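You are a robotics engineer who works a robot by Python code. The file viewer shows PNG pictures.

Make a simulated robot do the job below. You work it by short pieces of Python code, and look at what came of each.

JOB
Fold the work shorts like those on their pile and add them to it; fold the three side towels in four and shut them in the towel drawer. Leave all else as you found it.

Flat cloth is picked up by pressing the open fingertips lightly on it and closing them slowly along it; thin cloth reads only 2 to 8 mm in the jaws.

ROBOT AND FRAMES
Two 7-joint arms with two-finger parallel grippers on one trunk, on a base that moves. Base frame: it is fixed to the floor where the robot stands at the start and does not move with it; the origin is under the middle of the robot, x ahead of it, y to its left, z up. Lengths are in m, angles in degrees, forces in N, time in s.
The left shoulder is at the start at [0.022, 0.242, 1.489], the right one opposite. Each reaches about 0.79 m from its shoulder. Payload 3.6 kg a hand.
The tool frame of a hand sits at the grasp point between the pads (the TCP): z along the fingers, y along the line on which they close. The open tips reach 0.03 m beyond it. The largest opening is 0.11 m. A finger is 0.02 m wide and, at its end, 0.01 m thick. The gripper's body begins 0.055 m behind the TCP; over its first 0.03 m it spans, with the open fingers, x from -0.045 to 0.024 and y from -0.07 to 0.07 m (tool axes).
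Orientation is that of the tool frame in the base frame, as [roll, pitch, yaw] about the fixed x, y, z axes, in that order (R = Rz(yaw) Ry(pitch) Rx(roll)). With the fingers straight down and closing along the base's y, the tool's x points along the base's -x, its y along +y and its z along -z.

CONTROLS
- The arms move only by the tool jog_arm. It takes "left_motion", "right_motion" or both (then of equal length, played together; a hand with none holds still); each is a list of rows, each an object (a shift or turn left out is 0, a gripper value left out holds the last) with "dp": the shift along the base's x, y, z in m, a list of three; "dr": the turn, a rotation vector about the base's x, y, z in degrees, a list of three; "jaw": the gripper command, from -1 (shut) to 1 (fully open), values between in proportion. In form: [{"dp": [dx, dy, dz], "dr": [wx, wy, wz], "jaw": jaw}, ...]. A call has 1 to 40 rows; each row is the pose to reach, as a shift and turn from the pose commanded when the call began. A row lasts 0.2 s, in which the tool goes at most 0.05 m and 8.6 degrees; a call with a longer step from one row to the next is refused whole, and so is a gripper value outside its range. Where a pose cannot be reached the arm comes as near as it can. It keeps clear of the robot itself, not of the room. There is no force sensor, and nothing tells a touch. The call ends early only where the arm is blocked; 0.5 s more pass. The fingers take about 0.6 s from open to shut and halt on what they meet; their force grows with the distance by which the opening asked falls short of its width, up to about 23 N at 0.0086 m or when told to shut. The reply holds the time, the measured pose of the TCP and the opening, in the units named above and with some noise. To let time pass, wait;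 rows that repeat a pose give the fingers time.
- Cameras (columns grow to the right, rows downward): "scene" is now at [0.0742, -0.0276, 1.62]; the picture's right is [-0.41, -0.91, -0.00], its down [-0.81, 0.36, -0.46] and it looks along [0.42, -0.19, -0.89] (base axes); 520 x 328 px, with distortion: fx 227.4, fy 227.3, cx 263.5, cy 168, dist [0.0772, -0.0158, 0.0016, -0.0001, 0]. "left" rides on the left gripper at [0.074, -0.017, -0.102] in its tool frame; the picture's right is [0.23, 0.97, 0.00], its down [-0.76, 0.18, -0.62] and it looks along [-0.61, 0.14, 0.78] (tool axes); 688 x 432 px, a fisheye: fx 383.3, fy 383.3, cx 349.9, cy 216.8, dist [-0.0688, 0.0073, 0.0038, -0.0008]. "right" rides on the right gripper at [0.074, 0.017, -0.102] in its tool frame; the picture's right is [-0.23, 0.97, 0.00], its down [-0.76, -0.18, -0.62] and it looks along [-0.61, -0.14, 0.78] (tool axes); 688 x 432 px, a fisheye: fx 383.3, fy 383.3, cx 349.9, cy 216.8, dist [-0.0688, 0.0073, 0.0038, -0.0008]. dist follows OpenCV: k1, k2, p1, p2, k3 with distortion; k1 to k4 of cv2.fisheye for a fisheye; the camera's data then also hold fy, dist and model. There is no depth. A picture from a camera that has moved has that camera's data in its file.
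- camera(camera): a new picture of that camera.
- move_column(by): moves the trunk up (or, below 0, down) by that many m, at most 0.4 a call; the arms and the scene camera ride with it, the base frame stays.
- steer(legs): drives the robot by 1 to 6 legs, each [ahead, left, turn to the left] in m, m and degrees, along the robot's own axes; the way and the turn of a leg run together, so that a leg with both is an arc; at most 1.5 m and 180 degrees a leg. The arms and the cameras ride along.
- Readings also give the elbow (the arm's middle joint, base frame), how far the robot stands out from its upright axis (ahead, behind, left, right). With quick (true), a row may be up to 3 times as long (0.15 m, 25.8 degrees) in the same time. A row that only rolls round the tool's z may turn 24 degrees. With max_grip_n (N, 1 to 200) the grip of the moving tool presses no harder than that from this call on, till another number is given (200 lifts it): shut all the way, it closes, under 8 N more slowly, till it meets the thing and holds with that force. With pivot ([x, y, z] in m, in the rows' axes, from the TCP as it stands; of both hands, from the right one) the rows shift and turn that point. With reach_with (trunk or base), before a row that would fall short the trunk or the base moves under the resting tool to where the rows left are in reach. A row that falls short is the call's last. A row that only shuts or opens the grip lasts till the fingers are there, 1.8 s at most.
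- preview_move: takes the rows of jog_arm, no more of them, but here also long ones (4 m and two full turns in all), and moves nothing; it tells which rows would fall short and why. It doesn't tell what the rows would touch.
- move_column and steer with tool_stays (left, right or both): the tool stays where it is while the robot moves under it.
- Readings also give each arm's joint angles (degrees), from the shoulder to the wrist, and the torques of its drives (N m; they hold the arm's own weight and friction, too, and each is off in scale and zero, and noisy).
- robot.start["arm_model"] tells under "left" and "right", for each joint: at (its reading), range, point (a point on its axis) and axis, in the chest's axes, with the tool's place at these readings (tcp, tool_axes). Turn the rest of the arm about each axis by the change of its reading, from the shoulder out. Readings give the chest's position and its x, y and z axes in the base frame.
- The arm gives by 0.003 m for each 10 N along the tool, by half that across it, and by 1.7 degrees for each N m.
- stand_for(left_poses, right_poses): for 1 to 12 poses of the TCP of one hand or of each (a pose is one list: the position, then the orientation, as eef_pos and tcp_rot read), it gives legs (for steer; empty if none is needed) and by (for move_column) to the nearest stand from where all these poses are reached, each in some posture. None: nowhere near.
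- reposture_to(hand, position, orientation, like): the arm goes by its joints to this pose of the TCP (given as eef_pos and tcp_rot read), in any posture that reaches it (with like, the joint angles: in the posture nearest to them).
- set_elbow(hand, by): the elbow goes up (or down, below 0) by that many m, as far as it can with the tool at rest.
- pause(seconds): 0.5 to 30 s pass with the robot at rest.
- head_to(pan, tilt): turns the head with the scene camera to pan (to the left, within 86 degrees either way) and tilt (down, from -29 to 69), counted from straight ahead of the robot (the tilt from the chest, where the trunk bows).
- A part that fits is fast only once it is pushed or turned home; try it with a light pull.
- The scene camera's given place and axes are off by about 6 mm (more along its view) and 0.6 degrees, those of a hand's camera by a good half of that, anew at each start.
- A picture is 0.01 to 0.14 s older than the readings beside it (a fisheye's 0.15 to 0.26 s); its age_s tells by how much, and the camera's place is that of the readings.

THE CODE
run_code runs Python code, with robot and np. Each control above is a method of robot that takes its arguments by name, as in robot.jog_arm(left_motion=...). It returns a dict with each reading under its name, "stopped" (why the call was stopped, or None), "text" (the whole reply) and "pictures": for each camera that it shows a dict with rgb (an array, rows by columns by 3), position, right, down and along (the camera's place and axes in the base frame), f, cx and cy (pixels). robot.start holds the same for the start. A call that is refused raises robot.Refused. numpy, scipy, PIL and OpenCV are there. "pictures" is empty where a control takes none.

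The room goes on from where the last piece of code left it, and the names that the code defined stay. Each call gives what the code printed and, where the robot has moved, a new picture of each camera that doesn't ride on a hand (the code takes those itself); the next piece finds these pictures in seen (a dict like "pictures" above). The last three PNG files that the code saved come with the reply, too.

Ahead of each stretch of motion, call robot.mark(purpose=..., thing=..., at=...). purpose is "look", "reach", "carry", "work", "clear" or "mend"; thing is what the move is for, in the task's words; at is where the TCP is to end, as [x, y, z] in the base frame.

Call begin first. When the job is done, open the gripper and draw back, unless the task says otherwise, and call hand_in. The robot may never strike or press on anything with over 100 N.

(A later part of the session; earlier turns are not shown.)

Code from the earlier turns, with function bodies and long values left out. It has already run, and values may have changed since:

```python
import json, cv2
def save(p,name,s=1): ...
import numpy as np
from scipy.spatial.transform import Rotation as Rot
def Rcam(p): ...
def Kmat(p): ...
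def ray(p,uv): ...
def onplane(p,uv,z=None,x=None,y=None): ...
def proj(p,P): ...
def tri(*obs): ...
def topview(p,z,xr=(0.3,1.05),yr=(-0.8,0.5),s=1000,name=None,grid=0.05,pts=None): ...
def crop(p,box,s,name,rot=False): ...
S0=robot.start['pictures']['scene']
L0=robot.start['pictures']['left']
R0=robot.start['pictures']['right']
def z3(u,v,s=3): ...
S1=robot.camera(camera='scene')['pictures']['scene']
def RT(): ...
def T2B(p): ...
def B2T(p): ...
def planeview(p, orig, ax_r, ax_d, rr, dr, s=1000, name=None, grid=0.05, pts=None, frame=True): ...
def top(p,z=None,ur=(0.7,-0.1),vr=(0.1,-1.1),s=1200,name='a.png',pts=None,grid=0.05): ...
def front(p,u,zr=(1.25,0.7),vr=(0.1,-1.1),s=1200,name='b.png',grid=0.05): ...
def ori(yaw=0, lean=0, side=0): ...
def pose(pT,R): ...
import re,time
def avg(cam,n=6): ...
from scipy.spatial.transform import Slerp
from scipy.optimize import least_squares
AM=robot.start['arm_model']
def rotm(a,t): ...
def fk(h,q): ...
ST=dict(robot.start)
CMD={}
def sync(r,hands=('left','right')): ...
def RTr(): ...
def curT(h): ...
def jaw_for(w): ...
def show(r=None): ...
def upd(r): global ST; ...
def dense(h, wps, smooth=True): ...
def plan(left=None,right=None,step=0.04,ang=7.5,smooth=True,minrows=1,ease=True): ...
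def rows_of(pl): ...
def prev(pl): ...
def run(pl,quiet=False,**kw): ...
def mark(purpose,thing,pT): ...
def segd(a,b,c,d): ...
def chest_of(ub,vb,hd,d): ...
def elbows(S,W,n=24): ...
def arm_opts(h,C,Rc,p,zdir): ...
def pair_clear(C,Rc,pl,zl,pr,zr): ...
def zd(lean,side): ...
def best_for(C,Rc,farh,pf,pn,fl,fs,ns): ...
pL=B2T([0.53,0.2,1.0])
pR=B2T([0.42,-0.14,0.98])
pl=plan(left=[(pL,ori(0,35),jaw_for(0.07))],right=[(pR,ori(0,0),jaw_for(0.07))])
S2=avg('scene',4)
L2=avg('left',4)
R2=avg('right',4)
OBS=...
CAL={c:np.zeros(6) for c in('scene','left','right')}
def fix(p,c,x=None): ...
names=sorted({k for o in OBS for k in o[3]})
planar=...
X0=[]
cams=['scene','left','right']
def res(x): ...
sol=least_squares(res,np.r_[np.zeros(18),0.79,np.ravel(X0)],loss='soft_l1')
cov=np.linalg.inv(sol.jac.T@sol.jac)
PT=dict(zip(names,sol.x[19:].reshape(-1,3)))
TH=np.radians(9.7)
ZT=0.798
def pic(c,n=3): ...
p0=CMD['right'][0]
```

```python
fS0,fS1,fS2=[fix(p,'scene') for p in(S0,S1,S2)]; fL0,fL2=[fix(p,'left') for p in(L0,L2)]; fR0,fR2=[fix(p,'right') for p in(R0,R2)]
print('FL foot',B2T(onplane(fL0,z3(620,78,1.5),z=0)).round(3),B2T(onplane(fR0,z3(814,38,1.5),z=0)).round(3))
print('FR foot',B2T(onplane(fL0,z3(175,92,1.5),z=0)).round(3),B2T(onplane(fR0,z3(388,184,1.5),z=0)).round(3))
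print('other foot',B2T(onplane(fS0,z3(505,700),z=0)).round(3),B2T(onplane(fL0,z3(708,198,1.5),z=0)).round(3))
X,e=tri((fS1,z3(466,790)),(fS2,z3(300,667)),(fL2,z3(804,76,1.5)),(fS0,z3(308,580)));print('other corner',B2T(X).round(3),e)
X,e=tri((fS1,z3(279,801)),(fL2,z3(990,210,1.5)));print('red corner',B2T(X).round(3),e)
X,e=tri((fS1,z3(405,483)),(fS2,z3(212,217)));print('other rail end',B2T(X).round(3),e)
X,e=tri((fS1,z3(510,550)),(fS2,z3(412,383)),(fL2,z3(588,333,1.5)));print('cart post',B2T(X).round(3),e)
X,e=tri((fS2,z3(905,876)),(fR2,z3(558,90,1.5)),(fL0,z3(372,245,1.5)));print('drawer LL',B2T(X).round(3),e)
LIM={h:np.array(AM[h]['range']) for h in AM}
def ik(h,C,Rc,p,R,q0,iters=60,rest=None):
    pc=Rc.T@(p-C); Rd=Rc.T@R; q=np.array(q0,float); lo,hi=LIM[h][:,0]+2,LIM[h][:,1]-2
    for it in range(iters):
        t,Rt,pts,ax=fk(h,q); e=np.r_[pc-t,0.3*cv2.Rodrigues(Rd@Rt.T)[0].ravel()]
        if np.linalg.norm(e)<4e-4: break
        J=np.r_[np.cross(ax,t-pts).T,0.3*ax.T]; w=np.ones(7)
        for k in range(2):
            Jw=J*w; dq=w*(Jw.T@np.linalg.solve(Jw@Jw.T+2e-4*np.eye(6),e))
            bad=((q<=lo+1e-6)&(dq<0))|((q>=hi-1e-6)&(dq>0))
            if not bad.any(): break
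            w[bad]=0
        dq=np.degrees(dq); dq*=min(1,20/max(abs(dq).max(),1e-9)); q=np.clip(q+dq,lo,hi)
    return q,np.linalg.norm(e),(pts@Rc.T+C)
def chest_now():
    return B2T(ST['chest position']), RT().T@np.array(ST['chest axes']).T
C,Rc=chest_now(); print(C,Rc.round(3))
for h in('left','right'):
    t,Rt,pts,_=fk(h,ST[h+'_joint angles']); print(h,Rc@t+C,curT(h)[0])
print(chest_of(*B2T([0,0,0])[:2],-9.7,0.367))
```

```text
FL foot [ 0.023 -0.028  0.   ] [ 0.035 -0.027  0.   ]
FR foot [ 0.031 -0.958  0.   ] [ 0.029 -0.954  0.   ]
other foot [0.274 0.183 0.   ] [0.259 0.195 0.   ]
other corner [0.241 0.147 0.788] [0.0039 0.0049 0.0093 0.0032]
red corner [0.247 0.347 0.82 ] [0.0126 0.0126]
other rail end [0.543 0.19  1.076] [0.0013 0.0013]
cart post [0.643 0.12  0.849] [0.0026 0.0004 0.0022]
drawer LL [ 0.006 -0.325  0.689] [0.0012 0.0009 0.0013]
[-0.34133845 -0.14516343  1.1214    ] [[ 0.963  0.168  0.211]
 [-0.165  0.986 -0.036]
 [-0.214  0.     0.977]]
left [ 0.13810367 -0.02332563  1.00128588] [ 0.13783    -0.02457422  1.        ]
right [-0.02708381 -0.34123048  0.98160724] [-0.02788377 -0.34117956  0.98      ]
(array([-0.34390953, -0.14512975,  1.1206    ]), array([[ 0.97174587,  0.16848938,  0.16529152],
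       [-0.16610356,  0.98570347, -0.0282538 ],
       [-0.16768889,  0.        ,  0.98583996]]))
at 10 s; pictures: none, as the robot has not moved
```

```python
def base_now():
    b=ST['robot x, y, heading']; p=B2T([b[0],b[1],0]); return np.array([p[0],p[1],b[2]-np.degrees(TH)])
def xf(stand):
    b=base_now(); Rr=Rot.from_euler('z',b[2]-stand[2],degrees=True)
    return lambda p,R:(Rr.apply(np.array(p,float)-[stand[0],stand[1],0])+[b[0],b[1],0],Rr*R)
def prev_at(stand,left=None,right=None,dz=0,full=False):
    f=xf(stand); pl={h:[(f(w[0],w[1])[0]+[0,0,dz],f(w[0],w[1])[1],0.0) for w in l] for h,l in(('left',left),('right',right)) if l}
    t=robot.preview_move(**rows_of(pl))['text']
    if full: return t
    return ' / '.join(re.sub(r'; (no clear|the last pose|with reach_with).*','',x) for x in t.split('\n'))
def RX(a): return Rot.from_euler('x',a,degrees=True)
def RZ(a): return Rot.from_euler('z',a,degrees=True)
def RY(a): return Rot.from_euler('y',a,degrees=True)
# near hand: closing along u, camera on the -v side
def Rn(a,yaw=90): return RX(a)*ori(yaw,0)
print(Rn(-40).as_matrix().round(2))
zc=ZT+0.028
Ls=[([0.06,-0.03,0.92],Rn(-35)),([0.055,-0.03,zc],Rn(-35)),([0.055,-0.15,0.96],Rn(-25)),([0.055,-0.33,1.03],Rn(-15))]
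Rs=[([0.42,-0.22,0.92],ori(30,45)),([0.475,-0.17,zc],ori(30,45)),([0.475,-0.23,0.90],ori(25,45)),([0.475,-0.33,0.96],ori(20,45))]
Le=[Ls[-1],([0.055,-0.5,0.96],Rn(0)),([0.055,-0.615,0.85],Rn(10))]
Re=[Rs[-1],([0.475,-0.42,0.91],RX(15)*ori(20,45)),([0.475,-0.49,0.85],RX(30)*ori(20,45))]
for st in [(-0.25,-0.35,15),(-0.25,-0.4,25),(-0.22,-0.45,25),(-0.25,-0.3,10)]:
    print(st,prev_at(st,Ls,Rs))
for st in [(-0.25,-0.6,15),(-0.25,-0.68,20),(-0.25,-0.7,30),(-0.25,-0.62,5)]:
    print(st,prev_at(st,Le,Re))
```

```text
[[-0.   -1.   -0.  ]
 [-0.77  0.   -0.64]
 [ 0.64 -0.   -0.77]]
(-0.25, -0.35, 15) every row is in reach
(-0.25, -0.4, 25) every row is in reach
(-0.22, -0.45, 25) every row is in reach
(-0.25, -0.3, 10) every row is in reach
(-0.25, -0.6, 15) left hand would fall short: row 3 (row 3: joint 2, 7 at its end (1 is at the shoulder); short by 0.072 m and 5.0 degrees; another posture of the arm reaches the last pose / right hand would fall short: row 1 (row 1: joint 2 at its end (1 is at the shoulder); short by 0.019 m and 2.0 degrees; another posture of the arm reaches the last pose
(-0.25, -0.68, 20) left hand would fall short: row 3 (row 3: joint 2, 7 at its end (1 is at the shoulder); short by 0.037 m and 2.0 degrees; another posture of the arm reaches the last pose / right hand would fall short: row 1, 2 (row 1: joint 2 at its end (1 is at the shoulder); short by 0.063 m and 6.0 degrees; another posture of the arm reaches the last pose
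(-0.25, -0.7, 30) left hand would fall short: row 3 (row 3: joint 2, 7 at its end (1 is at the shoulder); short by 0.037 m and 2.0 degrees; another posture of the arm reaches the last pose / right hand would fall short: row 1 (row 1: the arm is stretched; short by 0.027 m and 3.0 degrees; another posture of the arm reaches the last pose
(-0.25, -0.62, 5) left hand would fall short: row 3 (row 3: joint 2, 7 at its end (1 is at the shoulder); short by 0.048 m and 4.0 degrees; another posture of the arm reaches the last pose / right hand would fall short: row 1, 2 (row 1: joint 2 at its end (1 is at the shoulder); short by 0.106 m and 10.0 degrees; another posture of the arm reaches the last pose
at 10 s; pictures: scene
```

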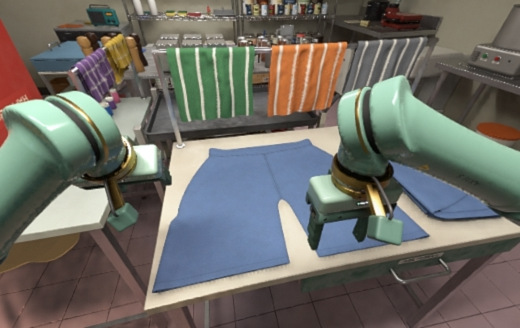

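```python
def chest_at(st):
    b=base_now(); C,Rc=chest_now(); Rr=Rot.from_euler('z',st[2]-b[2],degrees=True).as_matrix()
    return Rr@(C-[b[0],b[1],0])+[st[0],st[1],0],Rr@Rc
def simq(h,seq,q=None):
    q=np.array(ST[h+'_joint angles']) if q is None else q
    for st,p,R in seq:
        C,Rc=chest_at(st); t,Rt,_,_=fk(h,q); p0=Rc@t+C; sl=Slerp([0,1],Rot.concatenate([Rot.from_matrix(Rc@Rt),R]))
        for s in np.linspace(0.125,1,8): q,e,pts=ik(h,C,Rc,p0+(np.array(p)-p0)*s,sl(s).as_matrix(),q)
        print('  ',h,st,np.round(p,2),q.round(0),'e%.3f'%e,'elb',pts[3].round(2),'wr',pts[5].round(2))
    return q
s1=(-0.25,-0.42,22); s2=(-0.25,-0.72,25)
for yaw in (90,-90,0):
    print(yaw)
    simq('left',[(tuple(base_now().round(2)),[0.06,-0.03,0.92],Rn(-35,yaw)),(s1,[0.055,-0.03,zc],Rn(-35,yaw)),(s1,[0.055,-0.36,1.0],Rn(-15,yaw)),(s2,[0.055,-0.36,1.0],Rn(-15,yaw)),(s2,[0.055,-0.615,0.85],Rn(10,yaw))])
simq('right',[(s1,[0.475,-0.17,zc],ori(30,45)),(s1,[0.475,-0.36,0.95],ori(25,45)),(s2,[0.475,-0.36,0.95],RX(15)*ori(25,45)),(s2,[0.475,-0.49,0.85],RX(25)*ori(20,45))]);
```

```text
90
   left (np.float64(-0.42), np.float64(-0.13), np.float64(-9.7)) [ 0.06 -0.03  0.92] [ 89.  64. -83. 121. 117. -67. 170.] e0.000 elb [-0.08  0.33  1.08] wr [0.06 0.08 1.08]
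   left (-0.25, -0.42, 22) [ 0.06 -0.03  0.83] [ 78.  65. -84. 105. 134. -81. 122.] e0.000 elb [-0.22  0.15  1.05] wr [0.05 0.08 0.98]
   left (-0.25, -0.42, 22) [ 0.06 -0.36  1.  ] [ 149.    3. -114.  121.  147.  -47.  170.] e0.000 elb [-0.04 -0.08  1.34] wr [ 0.05 -0.31  1.18]
   left (-0.25, -0.72, 25) [ 0.06 -0.36  1.  ] [ 146.   47. -132.  118.  148.  -77.  138.] e0.000 elb [-0.2  -0.19  1.26] wr [ 0.05 -0.31  1.18]
   left (-0.25, -0.72, 25) [ 0.06 -0.62  0.85] [ 144.  -21. -132.  113.  139.  -44.  170.] e0.030 elb [-0.   -0.48  1.29] wr [ 0.07 -0.62  1.05]
-90
   left (np.float64(-0.42), np.float64(-0.13), np.float64(-9.7)) [ 0.06 -0.03  0.92] [  38.   19.   -4.  121.  138. -162.   36.] e0.000 elb [-0.12  0.17  0.86] wr [0.06 0.08 1.08]
   left (-0.25, -0.42, 22) [ 0.06 -0.03  0.83] [  30.   29.   -5.  105.  146. -162.   -7.] e0.000 elb [-0.2   0.02  0.87] wr [0.05 0.08 0.98]
   left (-0.25, -0.42, 22) [ 0.06 -0.36  1.  ] [  82.   -0.  -61.  121.  139. -141.   56.] e0.000 elb [ 0.03 -0.07  1.02] wr [ 0.05 -0.31  1.18]
   left (-0.25, -0.72, 25) [ 0.06 -0.36  1.  ] [  73.   43.  -39.  118.  162. -155.   21.] e0.000 elb [-0.15 -0.18  1.02] wr [ 0.05 -0.31  1.18]
   left (-0.25, -0.72, 25) [ 0.06 -0.62  0.85] [  74.   -1.  -85.  113.  130. -155.   59.] e0.000 elb [-0.   -0.37  0.97] wr [ 0.05 -0.65  1.04]
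0
   left (np.float64(-0.42), np.float64(-0.13), np.float64(-9.7)) [ 0.06 -0.03  0.92] [  38.   25.   -8.  121.  128. -146.  115.] e0.000 elb [-0.11  0.2   0.88] wr [0.06 0.08 1.08]
   left (-0.25, -0.42, 22) [ 0.06 -0.03  0.83] [  30.   30.   -6.  105.  145. -160.   82.] e0.000 elb [-0.21  0.03  0.87] wr [0.05 0.08 0.98]
   left (-0.25, -0.42, 22) [ 0.06 -0.36  1.  ] [  83.   -0.  -62.  121.  139. -140.  146.] e0.000 elb [ 0.03 -0.07  1.02] wr [ 0.05 -0.31  1.18]
   left (-0.25, -0.72, 25) [ 0.06 -0.36  1.  ] [  73.   43.  -40.  118.  162. -154.  111.] e0.000 elb [-0.15 -0.18  1.02] wr [ 0.05 -0.31  1.18]
   left (-0.25, -0.72, 25) [ 0.06 -0.62  0.85] [  74.   -1.  -85.  113.  130. -154.  149.] e0.000 elb [-0.   -0.37  0.97] wr [ 0.05 -0.65  1.04]
   right (-0.25, -0.42, 22) [ 0.48 -0.17  0.83] [ 73.  -6. -45.  38.  30. -58.  45.] e0.000 elb [ 0.17 -0.45  0.98] wr [ 0.36 -0.24  0.96]
   right (-0.25, -0.42, 22) [ 0.48 -0.36  0.95] [  61.   21.  -27.   90.   53. -100.   54.] e0.000 elb [ 0.19 -0.61  0.94] wr [ 0.35 -0.42  1.08]
   right (-0.25, -0.72, 25) [ 0.48 -0.36  0.95] [ 95. -20. -50.   5.  40. -41.  50.] e0.009 elb [ 0.16 -0.68  1.08] wr [ 0.35 -0.46  1.06]
   right (-0.25, -0.72, 25) [ 0.48 -0.49  0.85] [ 83. -12.   7.   4.  -1. -23.  29.] e0.063 elb [ 0.18 -0.72  1.04] wr [ 0.4  -0.55  0.94]
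at 10 s; pictures: none, as the robot has not moved
```

```python
out=[]
for ub in(-0.27,-0.23):
  for hd in(0,10,20,30):
    for vb in np.arange(-0.55,-0.81,-0.05):
        C,Rc=chest_at((ub,vb,hd))
        for a in(-10,10,25):
            best=(-1,)
            for yw,ln in((20,50),(35,50),(50,55),(35,65),(20,65),(50,70)):
                c=pair_clear(C,Rc,np.array([0.055,-0.615,0.85]),Rn(a).as_matrix()[:,2],np.array([0.475,-0.49,0.85]),ori(yw,ln).as_matrix()[:,2])
                if c>best[0]: best=(round(c,3),yw,ln)
            if best[0]>0.02: out.append((a,ub,round(vb,2),hd,best))
for o in sorted(out,key=lambda o:(o[0],-o[4][0])): print(o)
```

```text
(-10, -0.23, np.float64(-0.75), 30, (np.float64(0.19), 50, 55))
(-10, -0.23, np.float64(-0.8), 30, (np.float64(0.186), 50, 55))
(-10, -0.23, np.float64(-0.7), 20, (np.float64(0.175), 50, 70))
(-10, -0.27, np.float64(-0.75), 30, (np.float64(0.17), 50, 55))
(-10, -0.23, np.float64(-0.75), 20, (np.float64(0.17), 50, 55))
(-10, -0.23, np.float64(-0.7), 30, (np.float64(0.167), 50, 70))
(-10, -0.27, np.float64(-0.8), 30, (np.float64(0.159), 50, 70))
(-10, -0.23, np.float64(-0.65), 20, (np.float64(0.158), 50, 70))
(-10, -0.27, np.float64(-0.7), 30, (np.float64(0.156), 50, 70))
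(-10, -0.23, np.float64(-0.8), 20, (np.float64(0.153), 50, 70))
(-10, -0.27, np.float64(-0.7), 20, (np.float64(0.149), 50, 70))
(-10, -0.23, np.float64(-0.65), 10, (np.float64(0.149), 50, 70))
(-10, -0.23, np.float64(-0.7), 10, (np.float64(0.147), 50, 70))
(-10, -0.27, np.float64(-0.65), 20, (np.float64(0.137), 50, 70))
(-10, -0.23, np.float64(-0.65), 30, (np.float64(0.134), 50, 70))
(-10, -0.23, np.float64(-0.6), 10, (np.float64(0.128), 50, 70))
(-10, -0.27, np.float64(-0.65), 30, (np.float64(0.127), 50, 70))
(-10, -0.23, np.float64(-0.6), 20, (np.float64(0.118), 35, 65))
(-10, -0.27, np.float64(-0.65), 10, (np.float64(0.114), 50, 70))
(-10, -0.27, np.float64(-0.6), 20, (np.float64(0.112), 50, 70))
(-10, -0.23, np.float64(-0.6), 0, (np.float64(0.112), 50, 70))
(-10, -0.27, np.float64(-0.75), 20, (np.float64(0.109), 35, 65))
(-10, -0.27, np.float64(-0.6), 10, (np.float64(0.107), 50, 70))
(-10, -0.23, np.float64(-0.55), 10, (np.float64(0.107), 50, 70))
(-10, -0.23, np.float64(-0.55), 0, (np.float64(0.097), 50, 70))
(-10, -0.23, np.float64(-0.65), 0, (np.float64(0.095), 35, 65))
(-10, -0.23, np.float64(-0.6), 30, (np.float64(0.093), 50, 70))
(-10, -0.27, np.float64(-0.55), 10, (np.float64(0.088), 50, 70))
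(-10, -0.23, np.float64(-0.55), 20, (np.float64(0.085), 50, 70))
(-10, -0.27, np.float64(-0.55), 20, (np.float64(0.083), 50, 55))
(-10, -0.27, np.float64(-0.55), 0, (np.float64(0.062), 35, 65))
(10, -0.23, np.float64(-0.8), 30, (np.float64(0.15), 50, 70))
(10, -0.23, np.float64(-0.75), 30, (np.float64(0.137), 50, 70))
(10, -0.23, np.float64(-0.75), 20, (np.float64(0.136), 50, 70))
(10, -0.23, np.float64(-0.8), 20, (np.float64(0.124), 50, 70))
(10, -0.27, np.float64(-0.8), 30, (np.float64(0.12), 50, 70))
(10, -0.23, np.float64(-0.7), 20, (np.float64(0.118), 50, 70))
(10, -0.27, np.float64(-0.75), 30, (np.float64(0.114), 50, 70))
(10, -0.23, np.float64(-0.7), 10, (np.float64(0.104), 50, 70))
(10, -0.23, np.float64(-0.7), 30, (np.float64(0.104), 50, 70))
(10, -0.27, np.float64(-0.7), 30, (np.float64(0.097), 50, 70))
(10, -0.23, np.float64(-0.65), 20, (np.float64(0.093), 50, 70))
(10, -0.23, np.float64(-0.65), 10, (np.float64(0.092), 50, 70))
(10, -0.27, np.float64(-0.7), 20, (np.float64(0.09), 50, 70))
(10, -0.27, np.float64(-0.75), 20, (np.float64(0.075), 35, 65))
(10, -0.27, np.float64(-0.65), 20, (np.float64(0.074), 50, 70))
(10, -0.23, np.float64(-0.6), 10, (np.float64(0.068), 50, 70))
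(10, -0.27, np.float64(-0.65), 10, (np.float64(0.059), 50, 70))
(10, -0.23, np.float64(-0.6), 0, (np.float64(0.056), 50, 70))
(10, -0.23, np.float64(-0.65), 0, (np.float64(0.053), 35, 65))
(10, -0.27, np.float64(-0.6), 10, (np.float64(0.045), 35, 65))
(10, -0.23, np.float64(-0.55), 0, (np.float64(0.039), 50, 70))
(25, -0.23, np.float64(-0.8), 30, (np.float64(0.113), 50, 70))
(25, -0.23, np.float64(-0.75), 30, (np.float64(0.095), 50, 55))
(25, -0.23, np.float64(-0.75), 20, (np.float64(0.09), 50, 70))
(25, -0.23, np.float64(-0.8), 20, (np.float64(0.085), 50, 70))
(25, -0.27, np.float64(-0.8), 30, (np.float64(0.082), 50, 70))
(25, -0.27, np.float64(-0.75), 30, (np.float64(0.076), 50, 70))
(25, -0.23, np.float64(-0.7), 20, (np.float64(0.075), 50, 55))
(25, -0.23, np.float64(-0.7), 10, (np.float64(0.057), 50, 70))
(25, -0.27, np.float64(-0.7), 20, (np.float64(0.051), 50, 70))
(25, -0.23, np.float64(-0.65), 10, (np.float64(0.048), 50, 70))
(25, -0.27, np.float64(-0.75), 20, (np.float64(0.034), 35, 65))
at 10 s; pictures: none, as the robot has not moved
```

```python
pl=plan(left=[([0.02,-0.02,0.93],Rn(0,-90),jaw_for(0.06))],right=[([0.10,-0.42,0.98],ori(5,40),jaw_for(0.06))])
if prev(pl):
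    mark('reach','work shorts, hem corner',[0.02,-0.02,0.93])
    run(pl)
    L3=pic('left'); R3=pic('right'); save(L3,'a.png',2); save(R3,'b.png',2)
    top(L3,z=0.15,ur=(0.3,-0.9),vr=(0.3,-0.9),s=800,name='c.png')
```

```text
rows 14 | every row is in reach
t 14.3 stopped None
left T [ 0.0203 -0.018   0.9301] err [0.3 2.  0.1] z [-0. -0. -1.] y [ 1.  0. -0.] w 0.0609 elb [-0.03  0.25  1.03]
   q [78.6, 45.2, -61.3, 127.0, 136.8, -139.6, 50.1] tau [11.66, 1.39, 6.42, 1.36, 0.01, -0.05, 0.06]
right T [ 0.1001 -0.4199  0.9811] err [0.1 0.1 1.1] z [ 0.64  0.06 -0.76] y [-0.09  1.   -0.  ] w 0.0611 elb [-0.18 -0.57  0.93]
   q [55.7, 31.5, -27.0, 121.7, 83.5, -126.7, 74.7] tau [13.33, 1.44, 4.64, 4.29, -0.23, 0.08, 0.11]
base T [-0.418 -0.134] -9.7 chest [-0.34  -0.145  1.12 ] bow 12.4 out [0.595, 0.27, 0.518, 0.467] trunk [-0.232, 0.531]
at 14 s; pictures: scene, a.png, b.png, c.png
```

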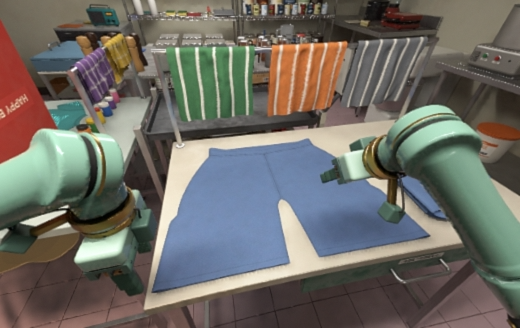

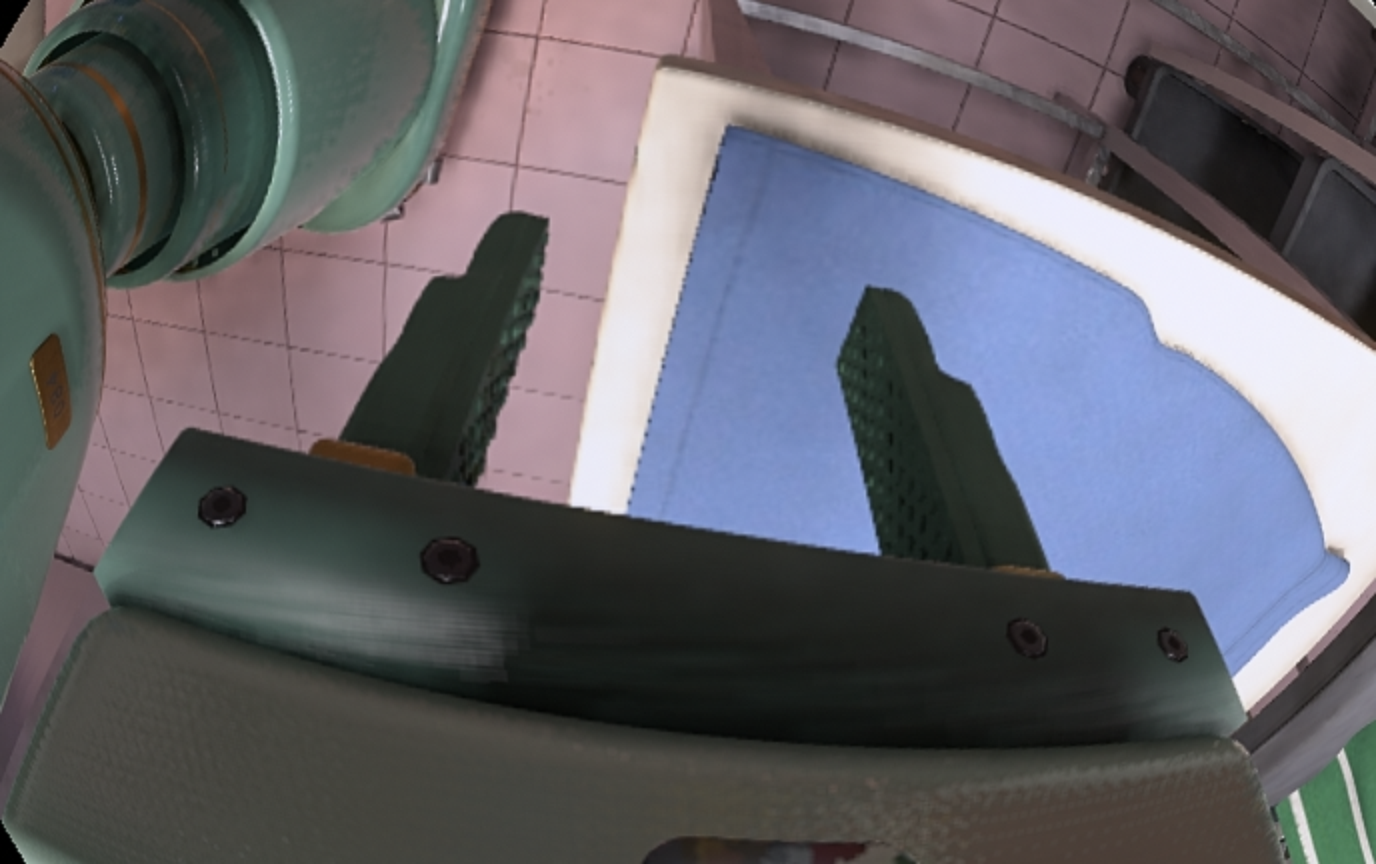

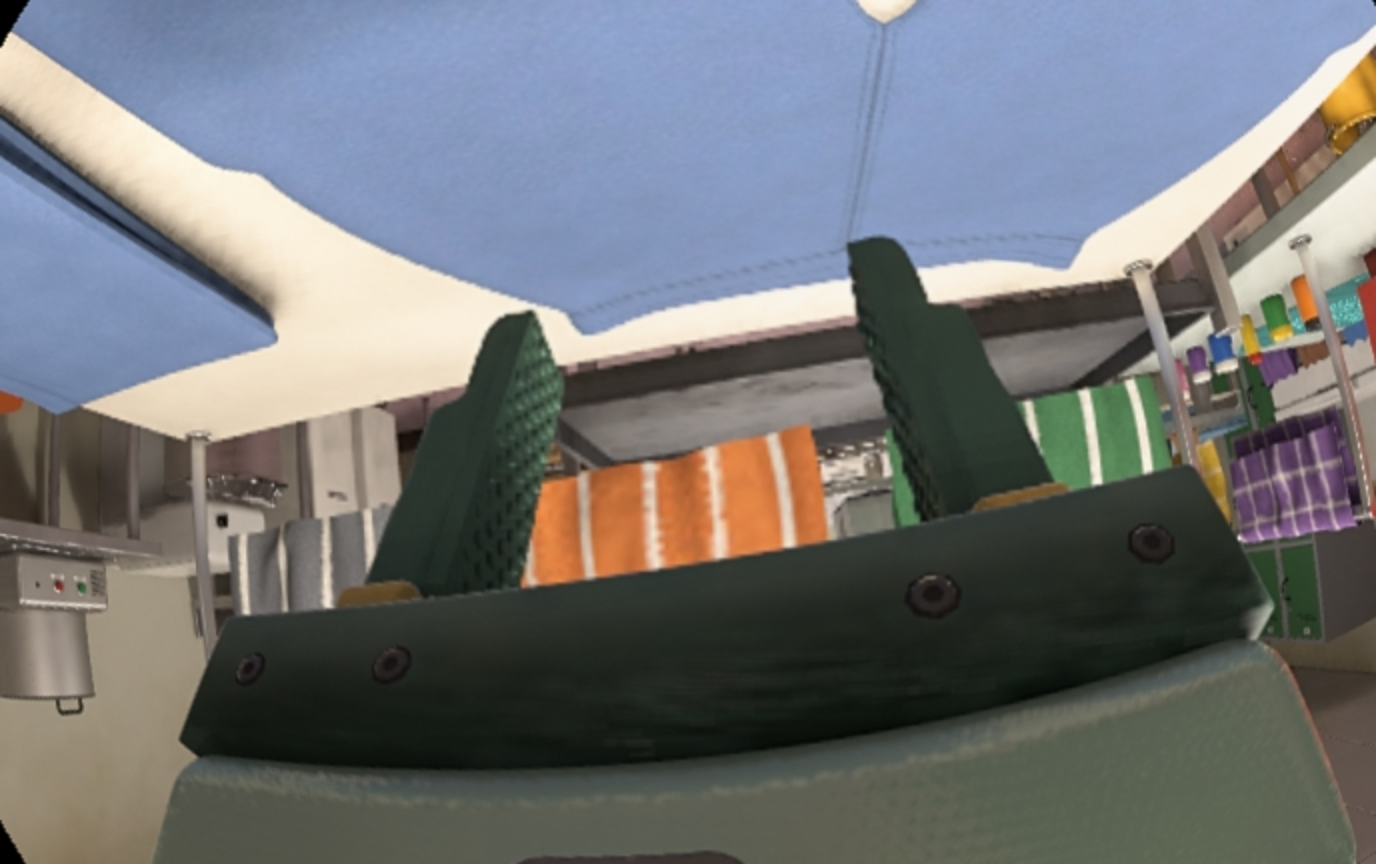

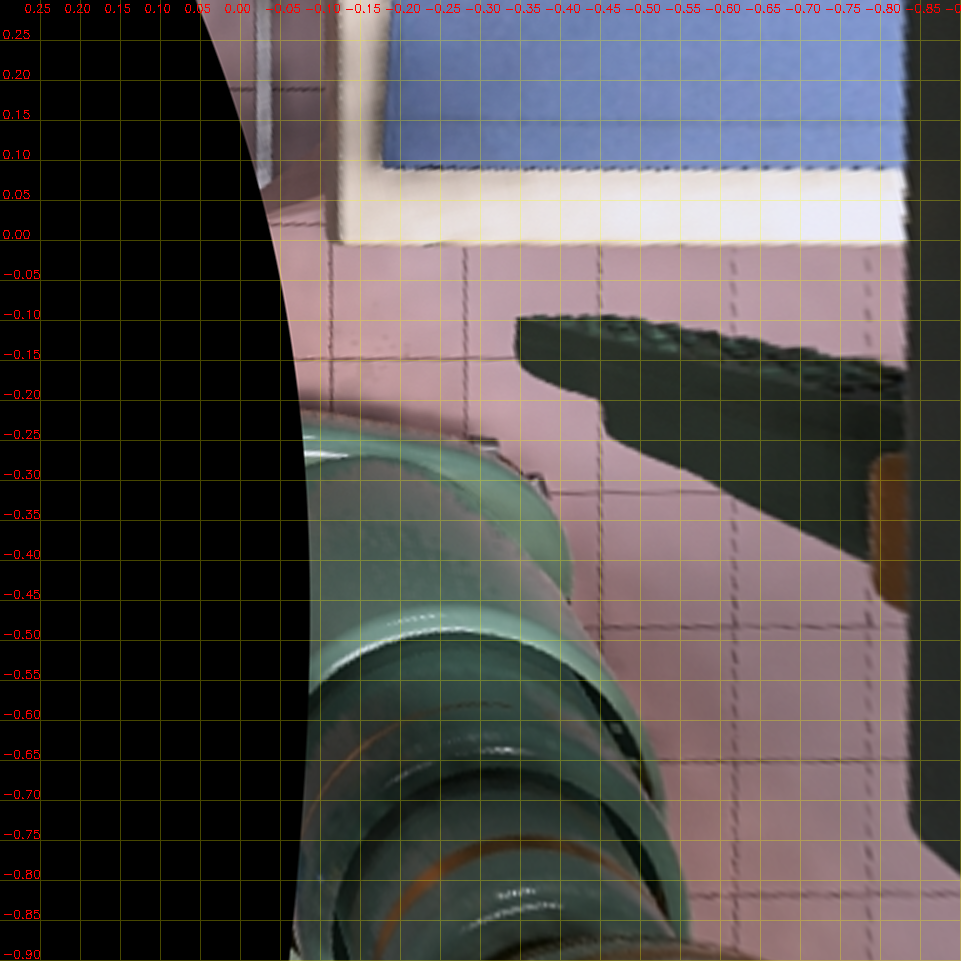

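```python
def leg_to(st):
    b=base_now(); dth=st[2]-b[2]; d=Rot.from_euler('z',-(b[2]+dth/2),degrees=True).apply([st[0]-b[0],st[1]-b[1],0])
    k=np.sinc(np.radians(dth)/2/np.pi); return [float(d[0]/k),float(d[1]/k),float(dth)]
def go(st,stays=None):
    kw={'tool_stays':stays} if stays else {}
    l=leg_to(st); r=upd(robot.steer(legs=[l],**kw)); print('leg',np.round(l,3),'stopped',r['stopped']); sync(r); show(r); return r
mark('reach','work shorts',[0.02,-0.02,0.93])
r=go((-0.24,-0.42,21),'left')
print(r['text'][:300])
r=upd(robot.head_to(pan=-18,tilt=42))
S3=pic('scene'); save(S3,'a.png',3); top(S3,name='b.png')
```

```text
leg [ 0.151 -0.306 30.7  ] stopped None
t 21.8 stopped None
left T [ 0.019  -0.0205  0.9292] err [0. 0. 0.] z [-0. -0. -1.] y [ 1.    0.01 -0.  ] w 0.0609 elb [-0.2   0.14  1.02]
   q [61.1, 61.6, -40.9, 133.6, 140.5, -143.3, 8.5] tau [8.8, 5.2, 6.17, 1.28, -0.04, -0.01, 0.02]
right T [ 0.3506 -0.4029  0.9807] err [0. 0. 0.] z [ 0.52  0.38 -0.77] y [-0.58  0.81  0.  ] w 0.0611 elb [ 0.19 -0.68  0.94]
   q [55.7, 31.5, -27.0, 121.8, 83.7, -126.8, 74.9] tau [12.82, 1.55, 4.65, 3.73, -0.31, 0.1, 0.1]
base T [-0.24  -0.414] 21.0 chest [-0.167 -0.391  1.118] bow 12.5 out [0.595, 0.291, 0.582, 0.467] trunk [-0.232, 0.531]
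clock: 21.8
left_eef_pos: [0.4122, 0.184, 0.9292]
left_tcp_rot: [-179.9, 0.1, 100.0]
left_grip_width: 0.0609
left_joint angles: [61.1, 61.6, -40.9, 133.6, 140.5, -143.3, 8.5]
left_joint torques: [8.8, 5.2, 6.17, 1.28, -0.04, -0.01, 0.02]
left_elbow: [0.1674, 0.3031, 1.0237]
right_eef_pos: [0.8035, -
at 23 s; pictures: scene, a.png, b.png
```

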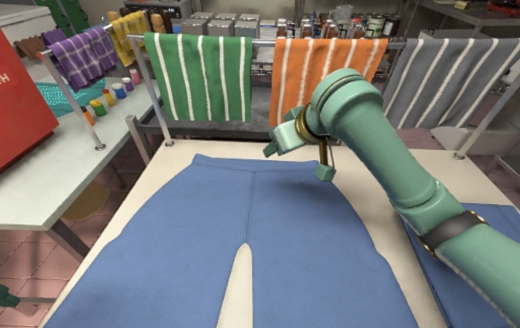

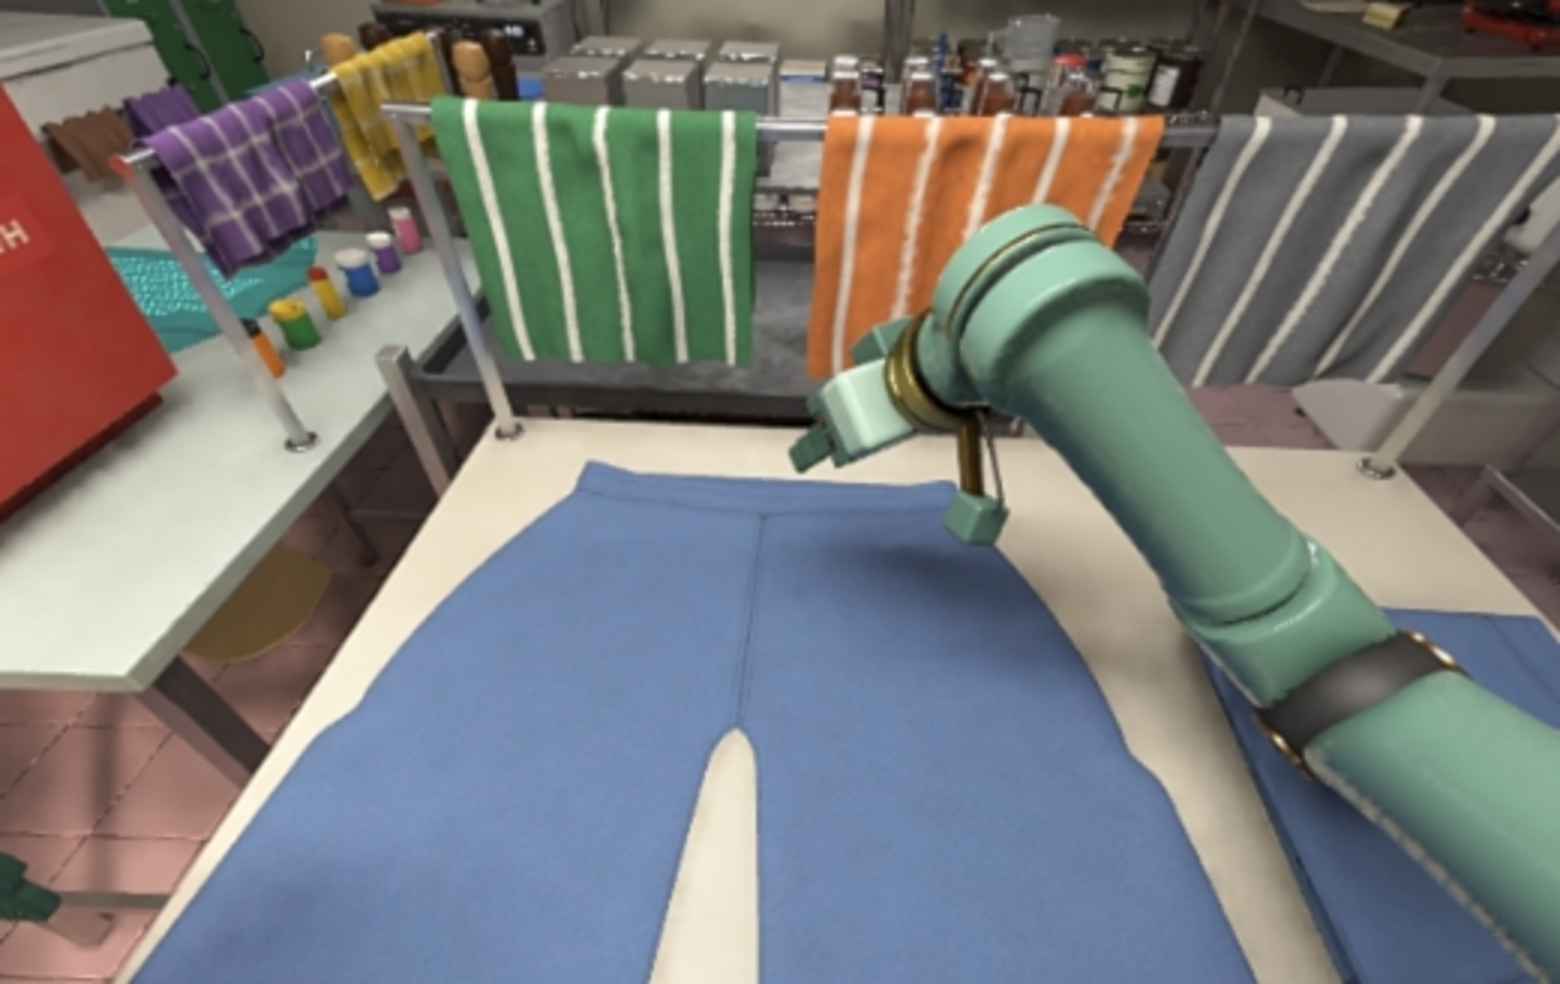

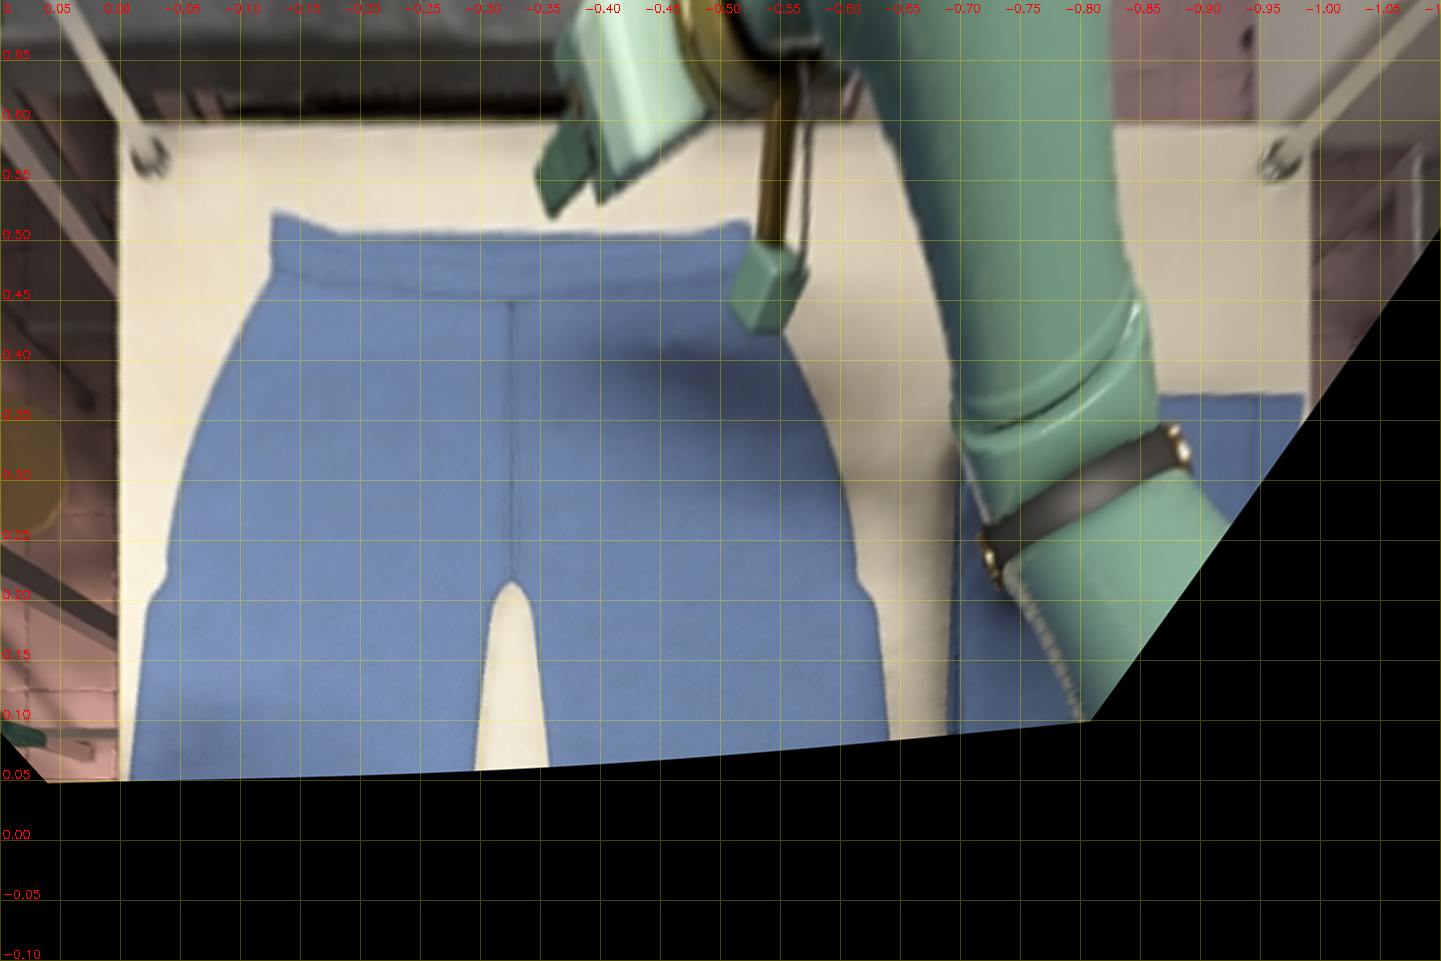

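```python
L4=avg('left',3)
def tcp(tip,R,d=0.03): return np.array(tip,float)-R.as_matrix()[:,2]*d
RN0=Rn(-28,-90); RF0=ori(25,45)
tipN=np.array([0.069,-0.028,ZT]); tipF=np.array([0.474,-0.166,ZT])
pl=plan(left=[(tcp(tipN+[0,0,0.035],RN0),RN0)],right=[(tcp(tipF+[0,0,0.035],RF0),RF0)])
prev(pl)
simq('right',[(tuple(base_now().round(2).tolist()),pl['right'][i][0],pl['right'][i][1]) for i in(2,5,-1)])
simq('left',[(tuple(base_now().round(2).tolist()),pl['left'][i][0],pl['left'][i][1]) for i in(2,5,-1)]);
```

```text
rows 9 | every row is in reach
   right (-0.24, -0.41, 21.0) [ 0.38 -0.33  0.94] [  56.   21.  -33.  109.   63. -115.   68.] e0.000 elb [ 0.18 -0.61  0.92] wr [ 0.28 -0.4   1.08]
   right (-0.24, -0.41, 21.0) [ 0.42 -0.25  0.89] [ 62.  10. -42.  85.  44. -96.  63.] e0.000 elb [ 0.18 -0.55  0.93] wr [ 0.31 -0.31  1.03]
   right (-0.24, -0.41, 21.0) [ 0.45 -0.17  0.85] [ 70.  -3. -48.  55.  32. -75.  62.] e0.000 elb [ 0.18 -0.48  0.96] wr [ 0.33 -0.23  0.99]
   left (-0.24, -0.41, 21.0) [ 0.03 -0.02  0.91] [  51.   58.  -32.  128.  136. -138.   -2.] e0.000 elb [-0.21  0.13  0.99] wr [0.03 0.01 1.1 ]
   left (-0.24, -0.41, 21.0) [ 0.05 -0.02  0.88] [  42.   52.  -24.  119.  135. -135.  -13.] e0.000 elb [-0.21  0.11  0.95] wr [0.05 0.05 1.06]
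   left (-0.24, -0.41, 21.0) [ 0.07 -0.01  0.86] [  39.   47.  -20.  110.  135. -134.  -21.] e0.000 elb [-0.2   0.1   0.93] wr [0.07 0.08 1.03]
at 23 s; pictures: scene
```

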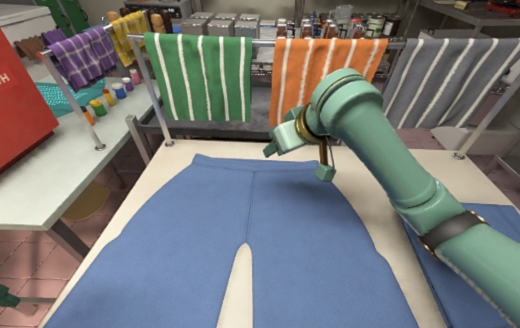

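```python
mark('reach','work shorts, waist and hem corners',tcp(tipF,RF0))
r=upd(robot.set_elbow(hand='right',by=0.08))
run(pl)
L5r=avg('left',3); R5r=avg('right',3); S5r=avg('scene',3)
save(L5r,'a.png',2); save(R5r,'b.png',2); save(L4,'c.png',2)
```

```text
t 26.8 stopped None
left T [ 0.069  -0.0156  0.8599] err [-0.  -1.7  0.4] z [ 0.01 -0.47 -0.88] y [1. 0. 0.] w 0.0609 elb [-0.21  0.1   0.95]
   q [40.9, 51.5, -24.4, 109.9, 133.4, -126.7, -26.1] tau [10.21, 7.21, 6.26, 3.59, 0.36, 0.31, 0.06]
right T [ 0.4566 -0.1742  0.8526] err [ 1.8  0.7 -1.6] z [ 0.64  0.3  -0.71] y [-0.42  0.91  0.  ] w 0.0611 elb [ 0.2  -0.49  0.99]
   q [76.7, 0.4, -63.8, 52.5, 41.1, -70.8, 69.1] tau [18.2, -1.35, 4.61, 5.74, -0.4, 0.23, 0.06]
base T [-0.24  -0.414] 21.0 chest [-0.167 -0.392  1.118] bow 12.5 out [0.769, 0.291, 0.557, 0.305] trunk [-0.232, 0.531]
at 27 s; pictures: scene, a.png, b.png, c.png
```

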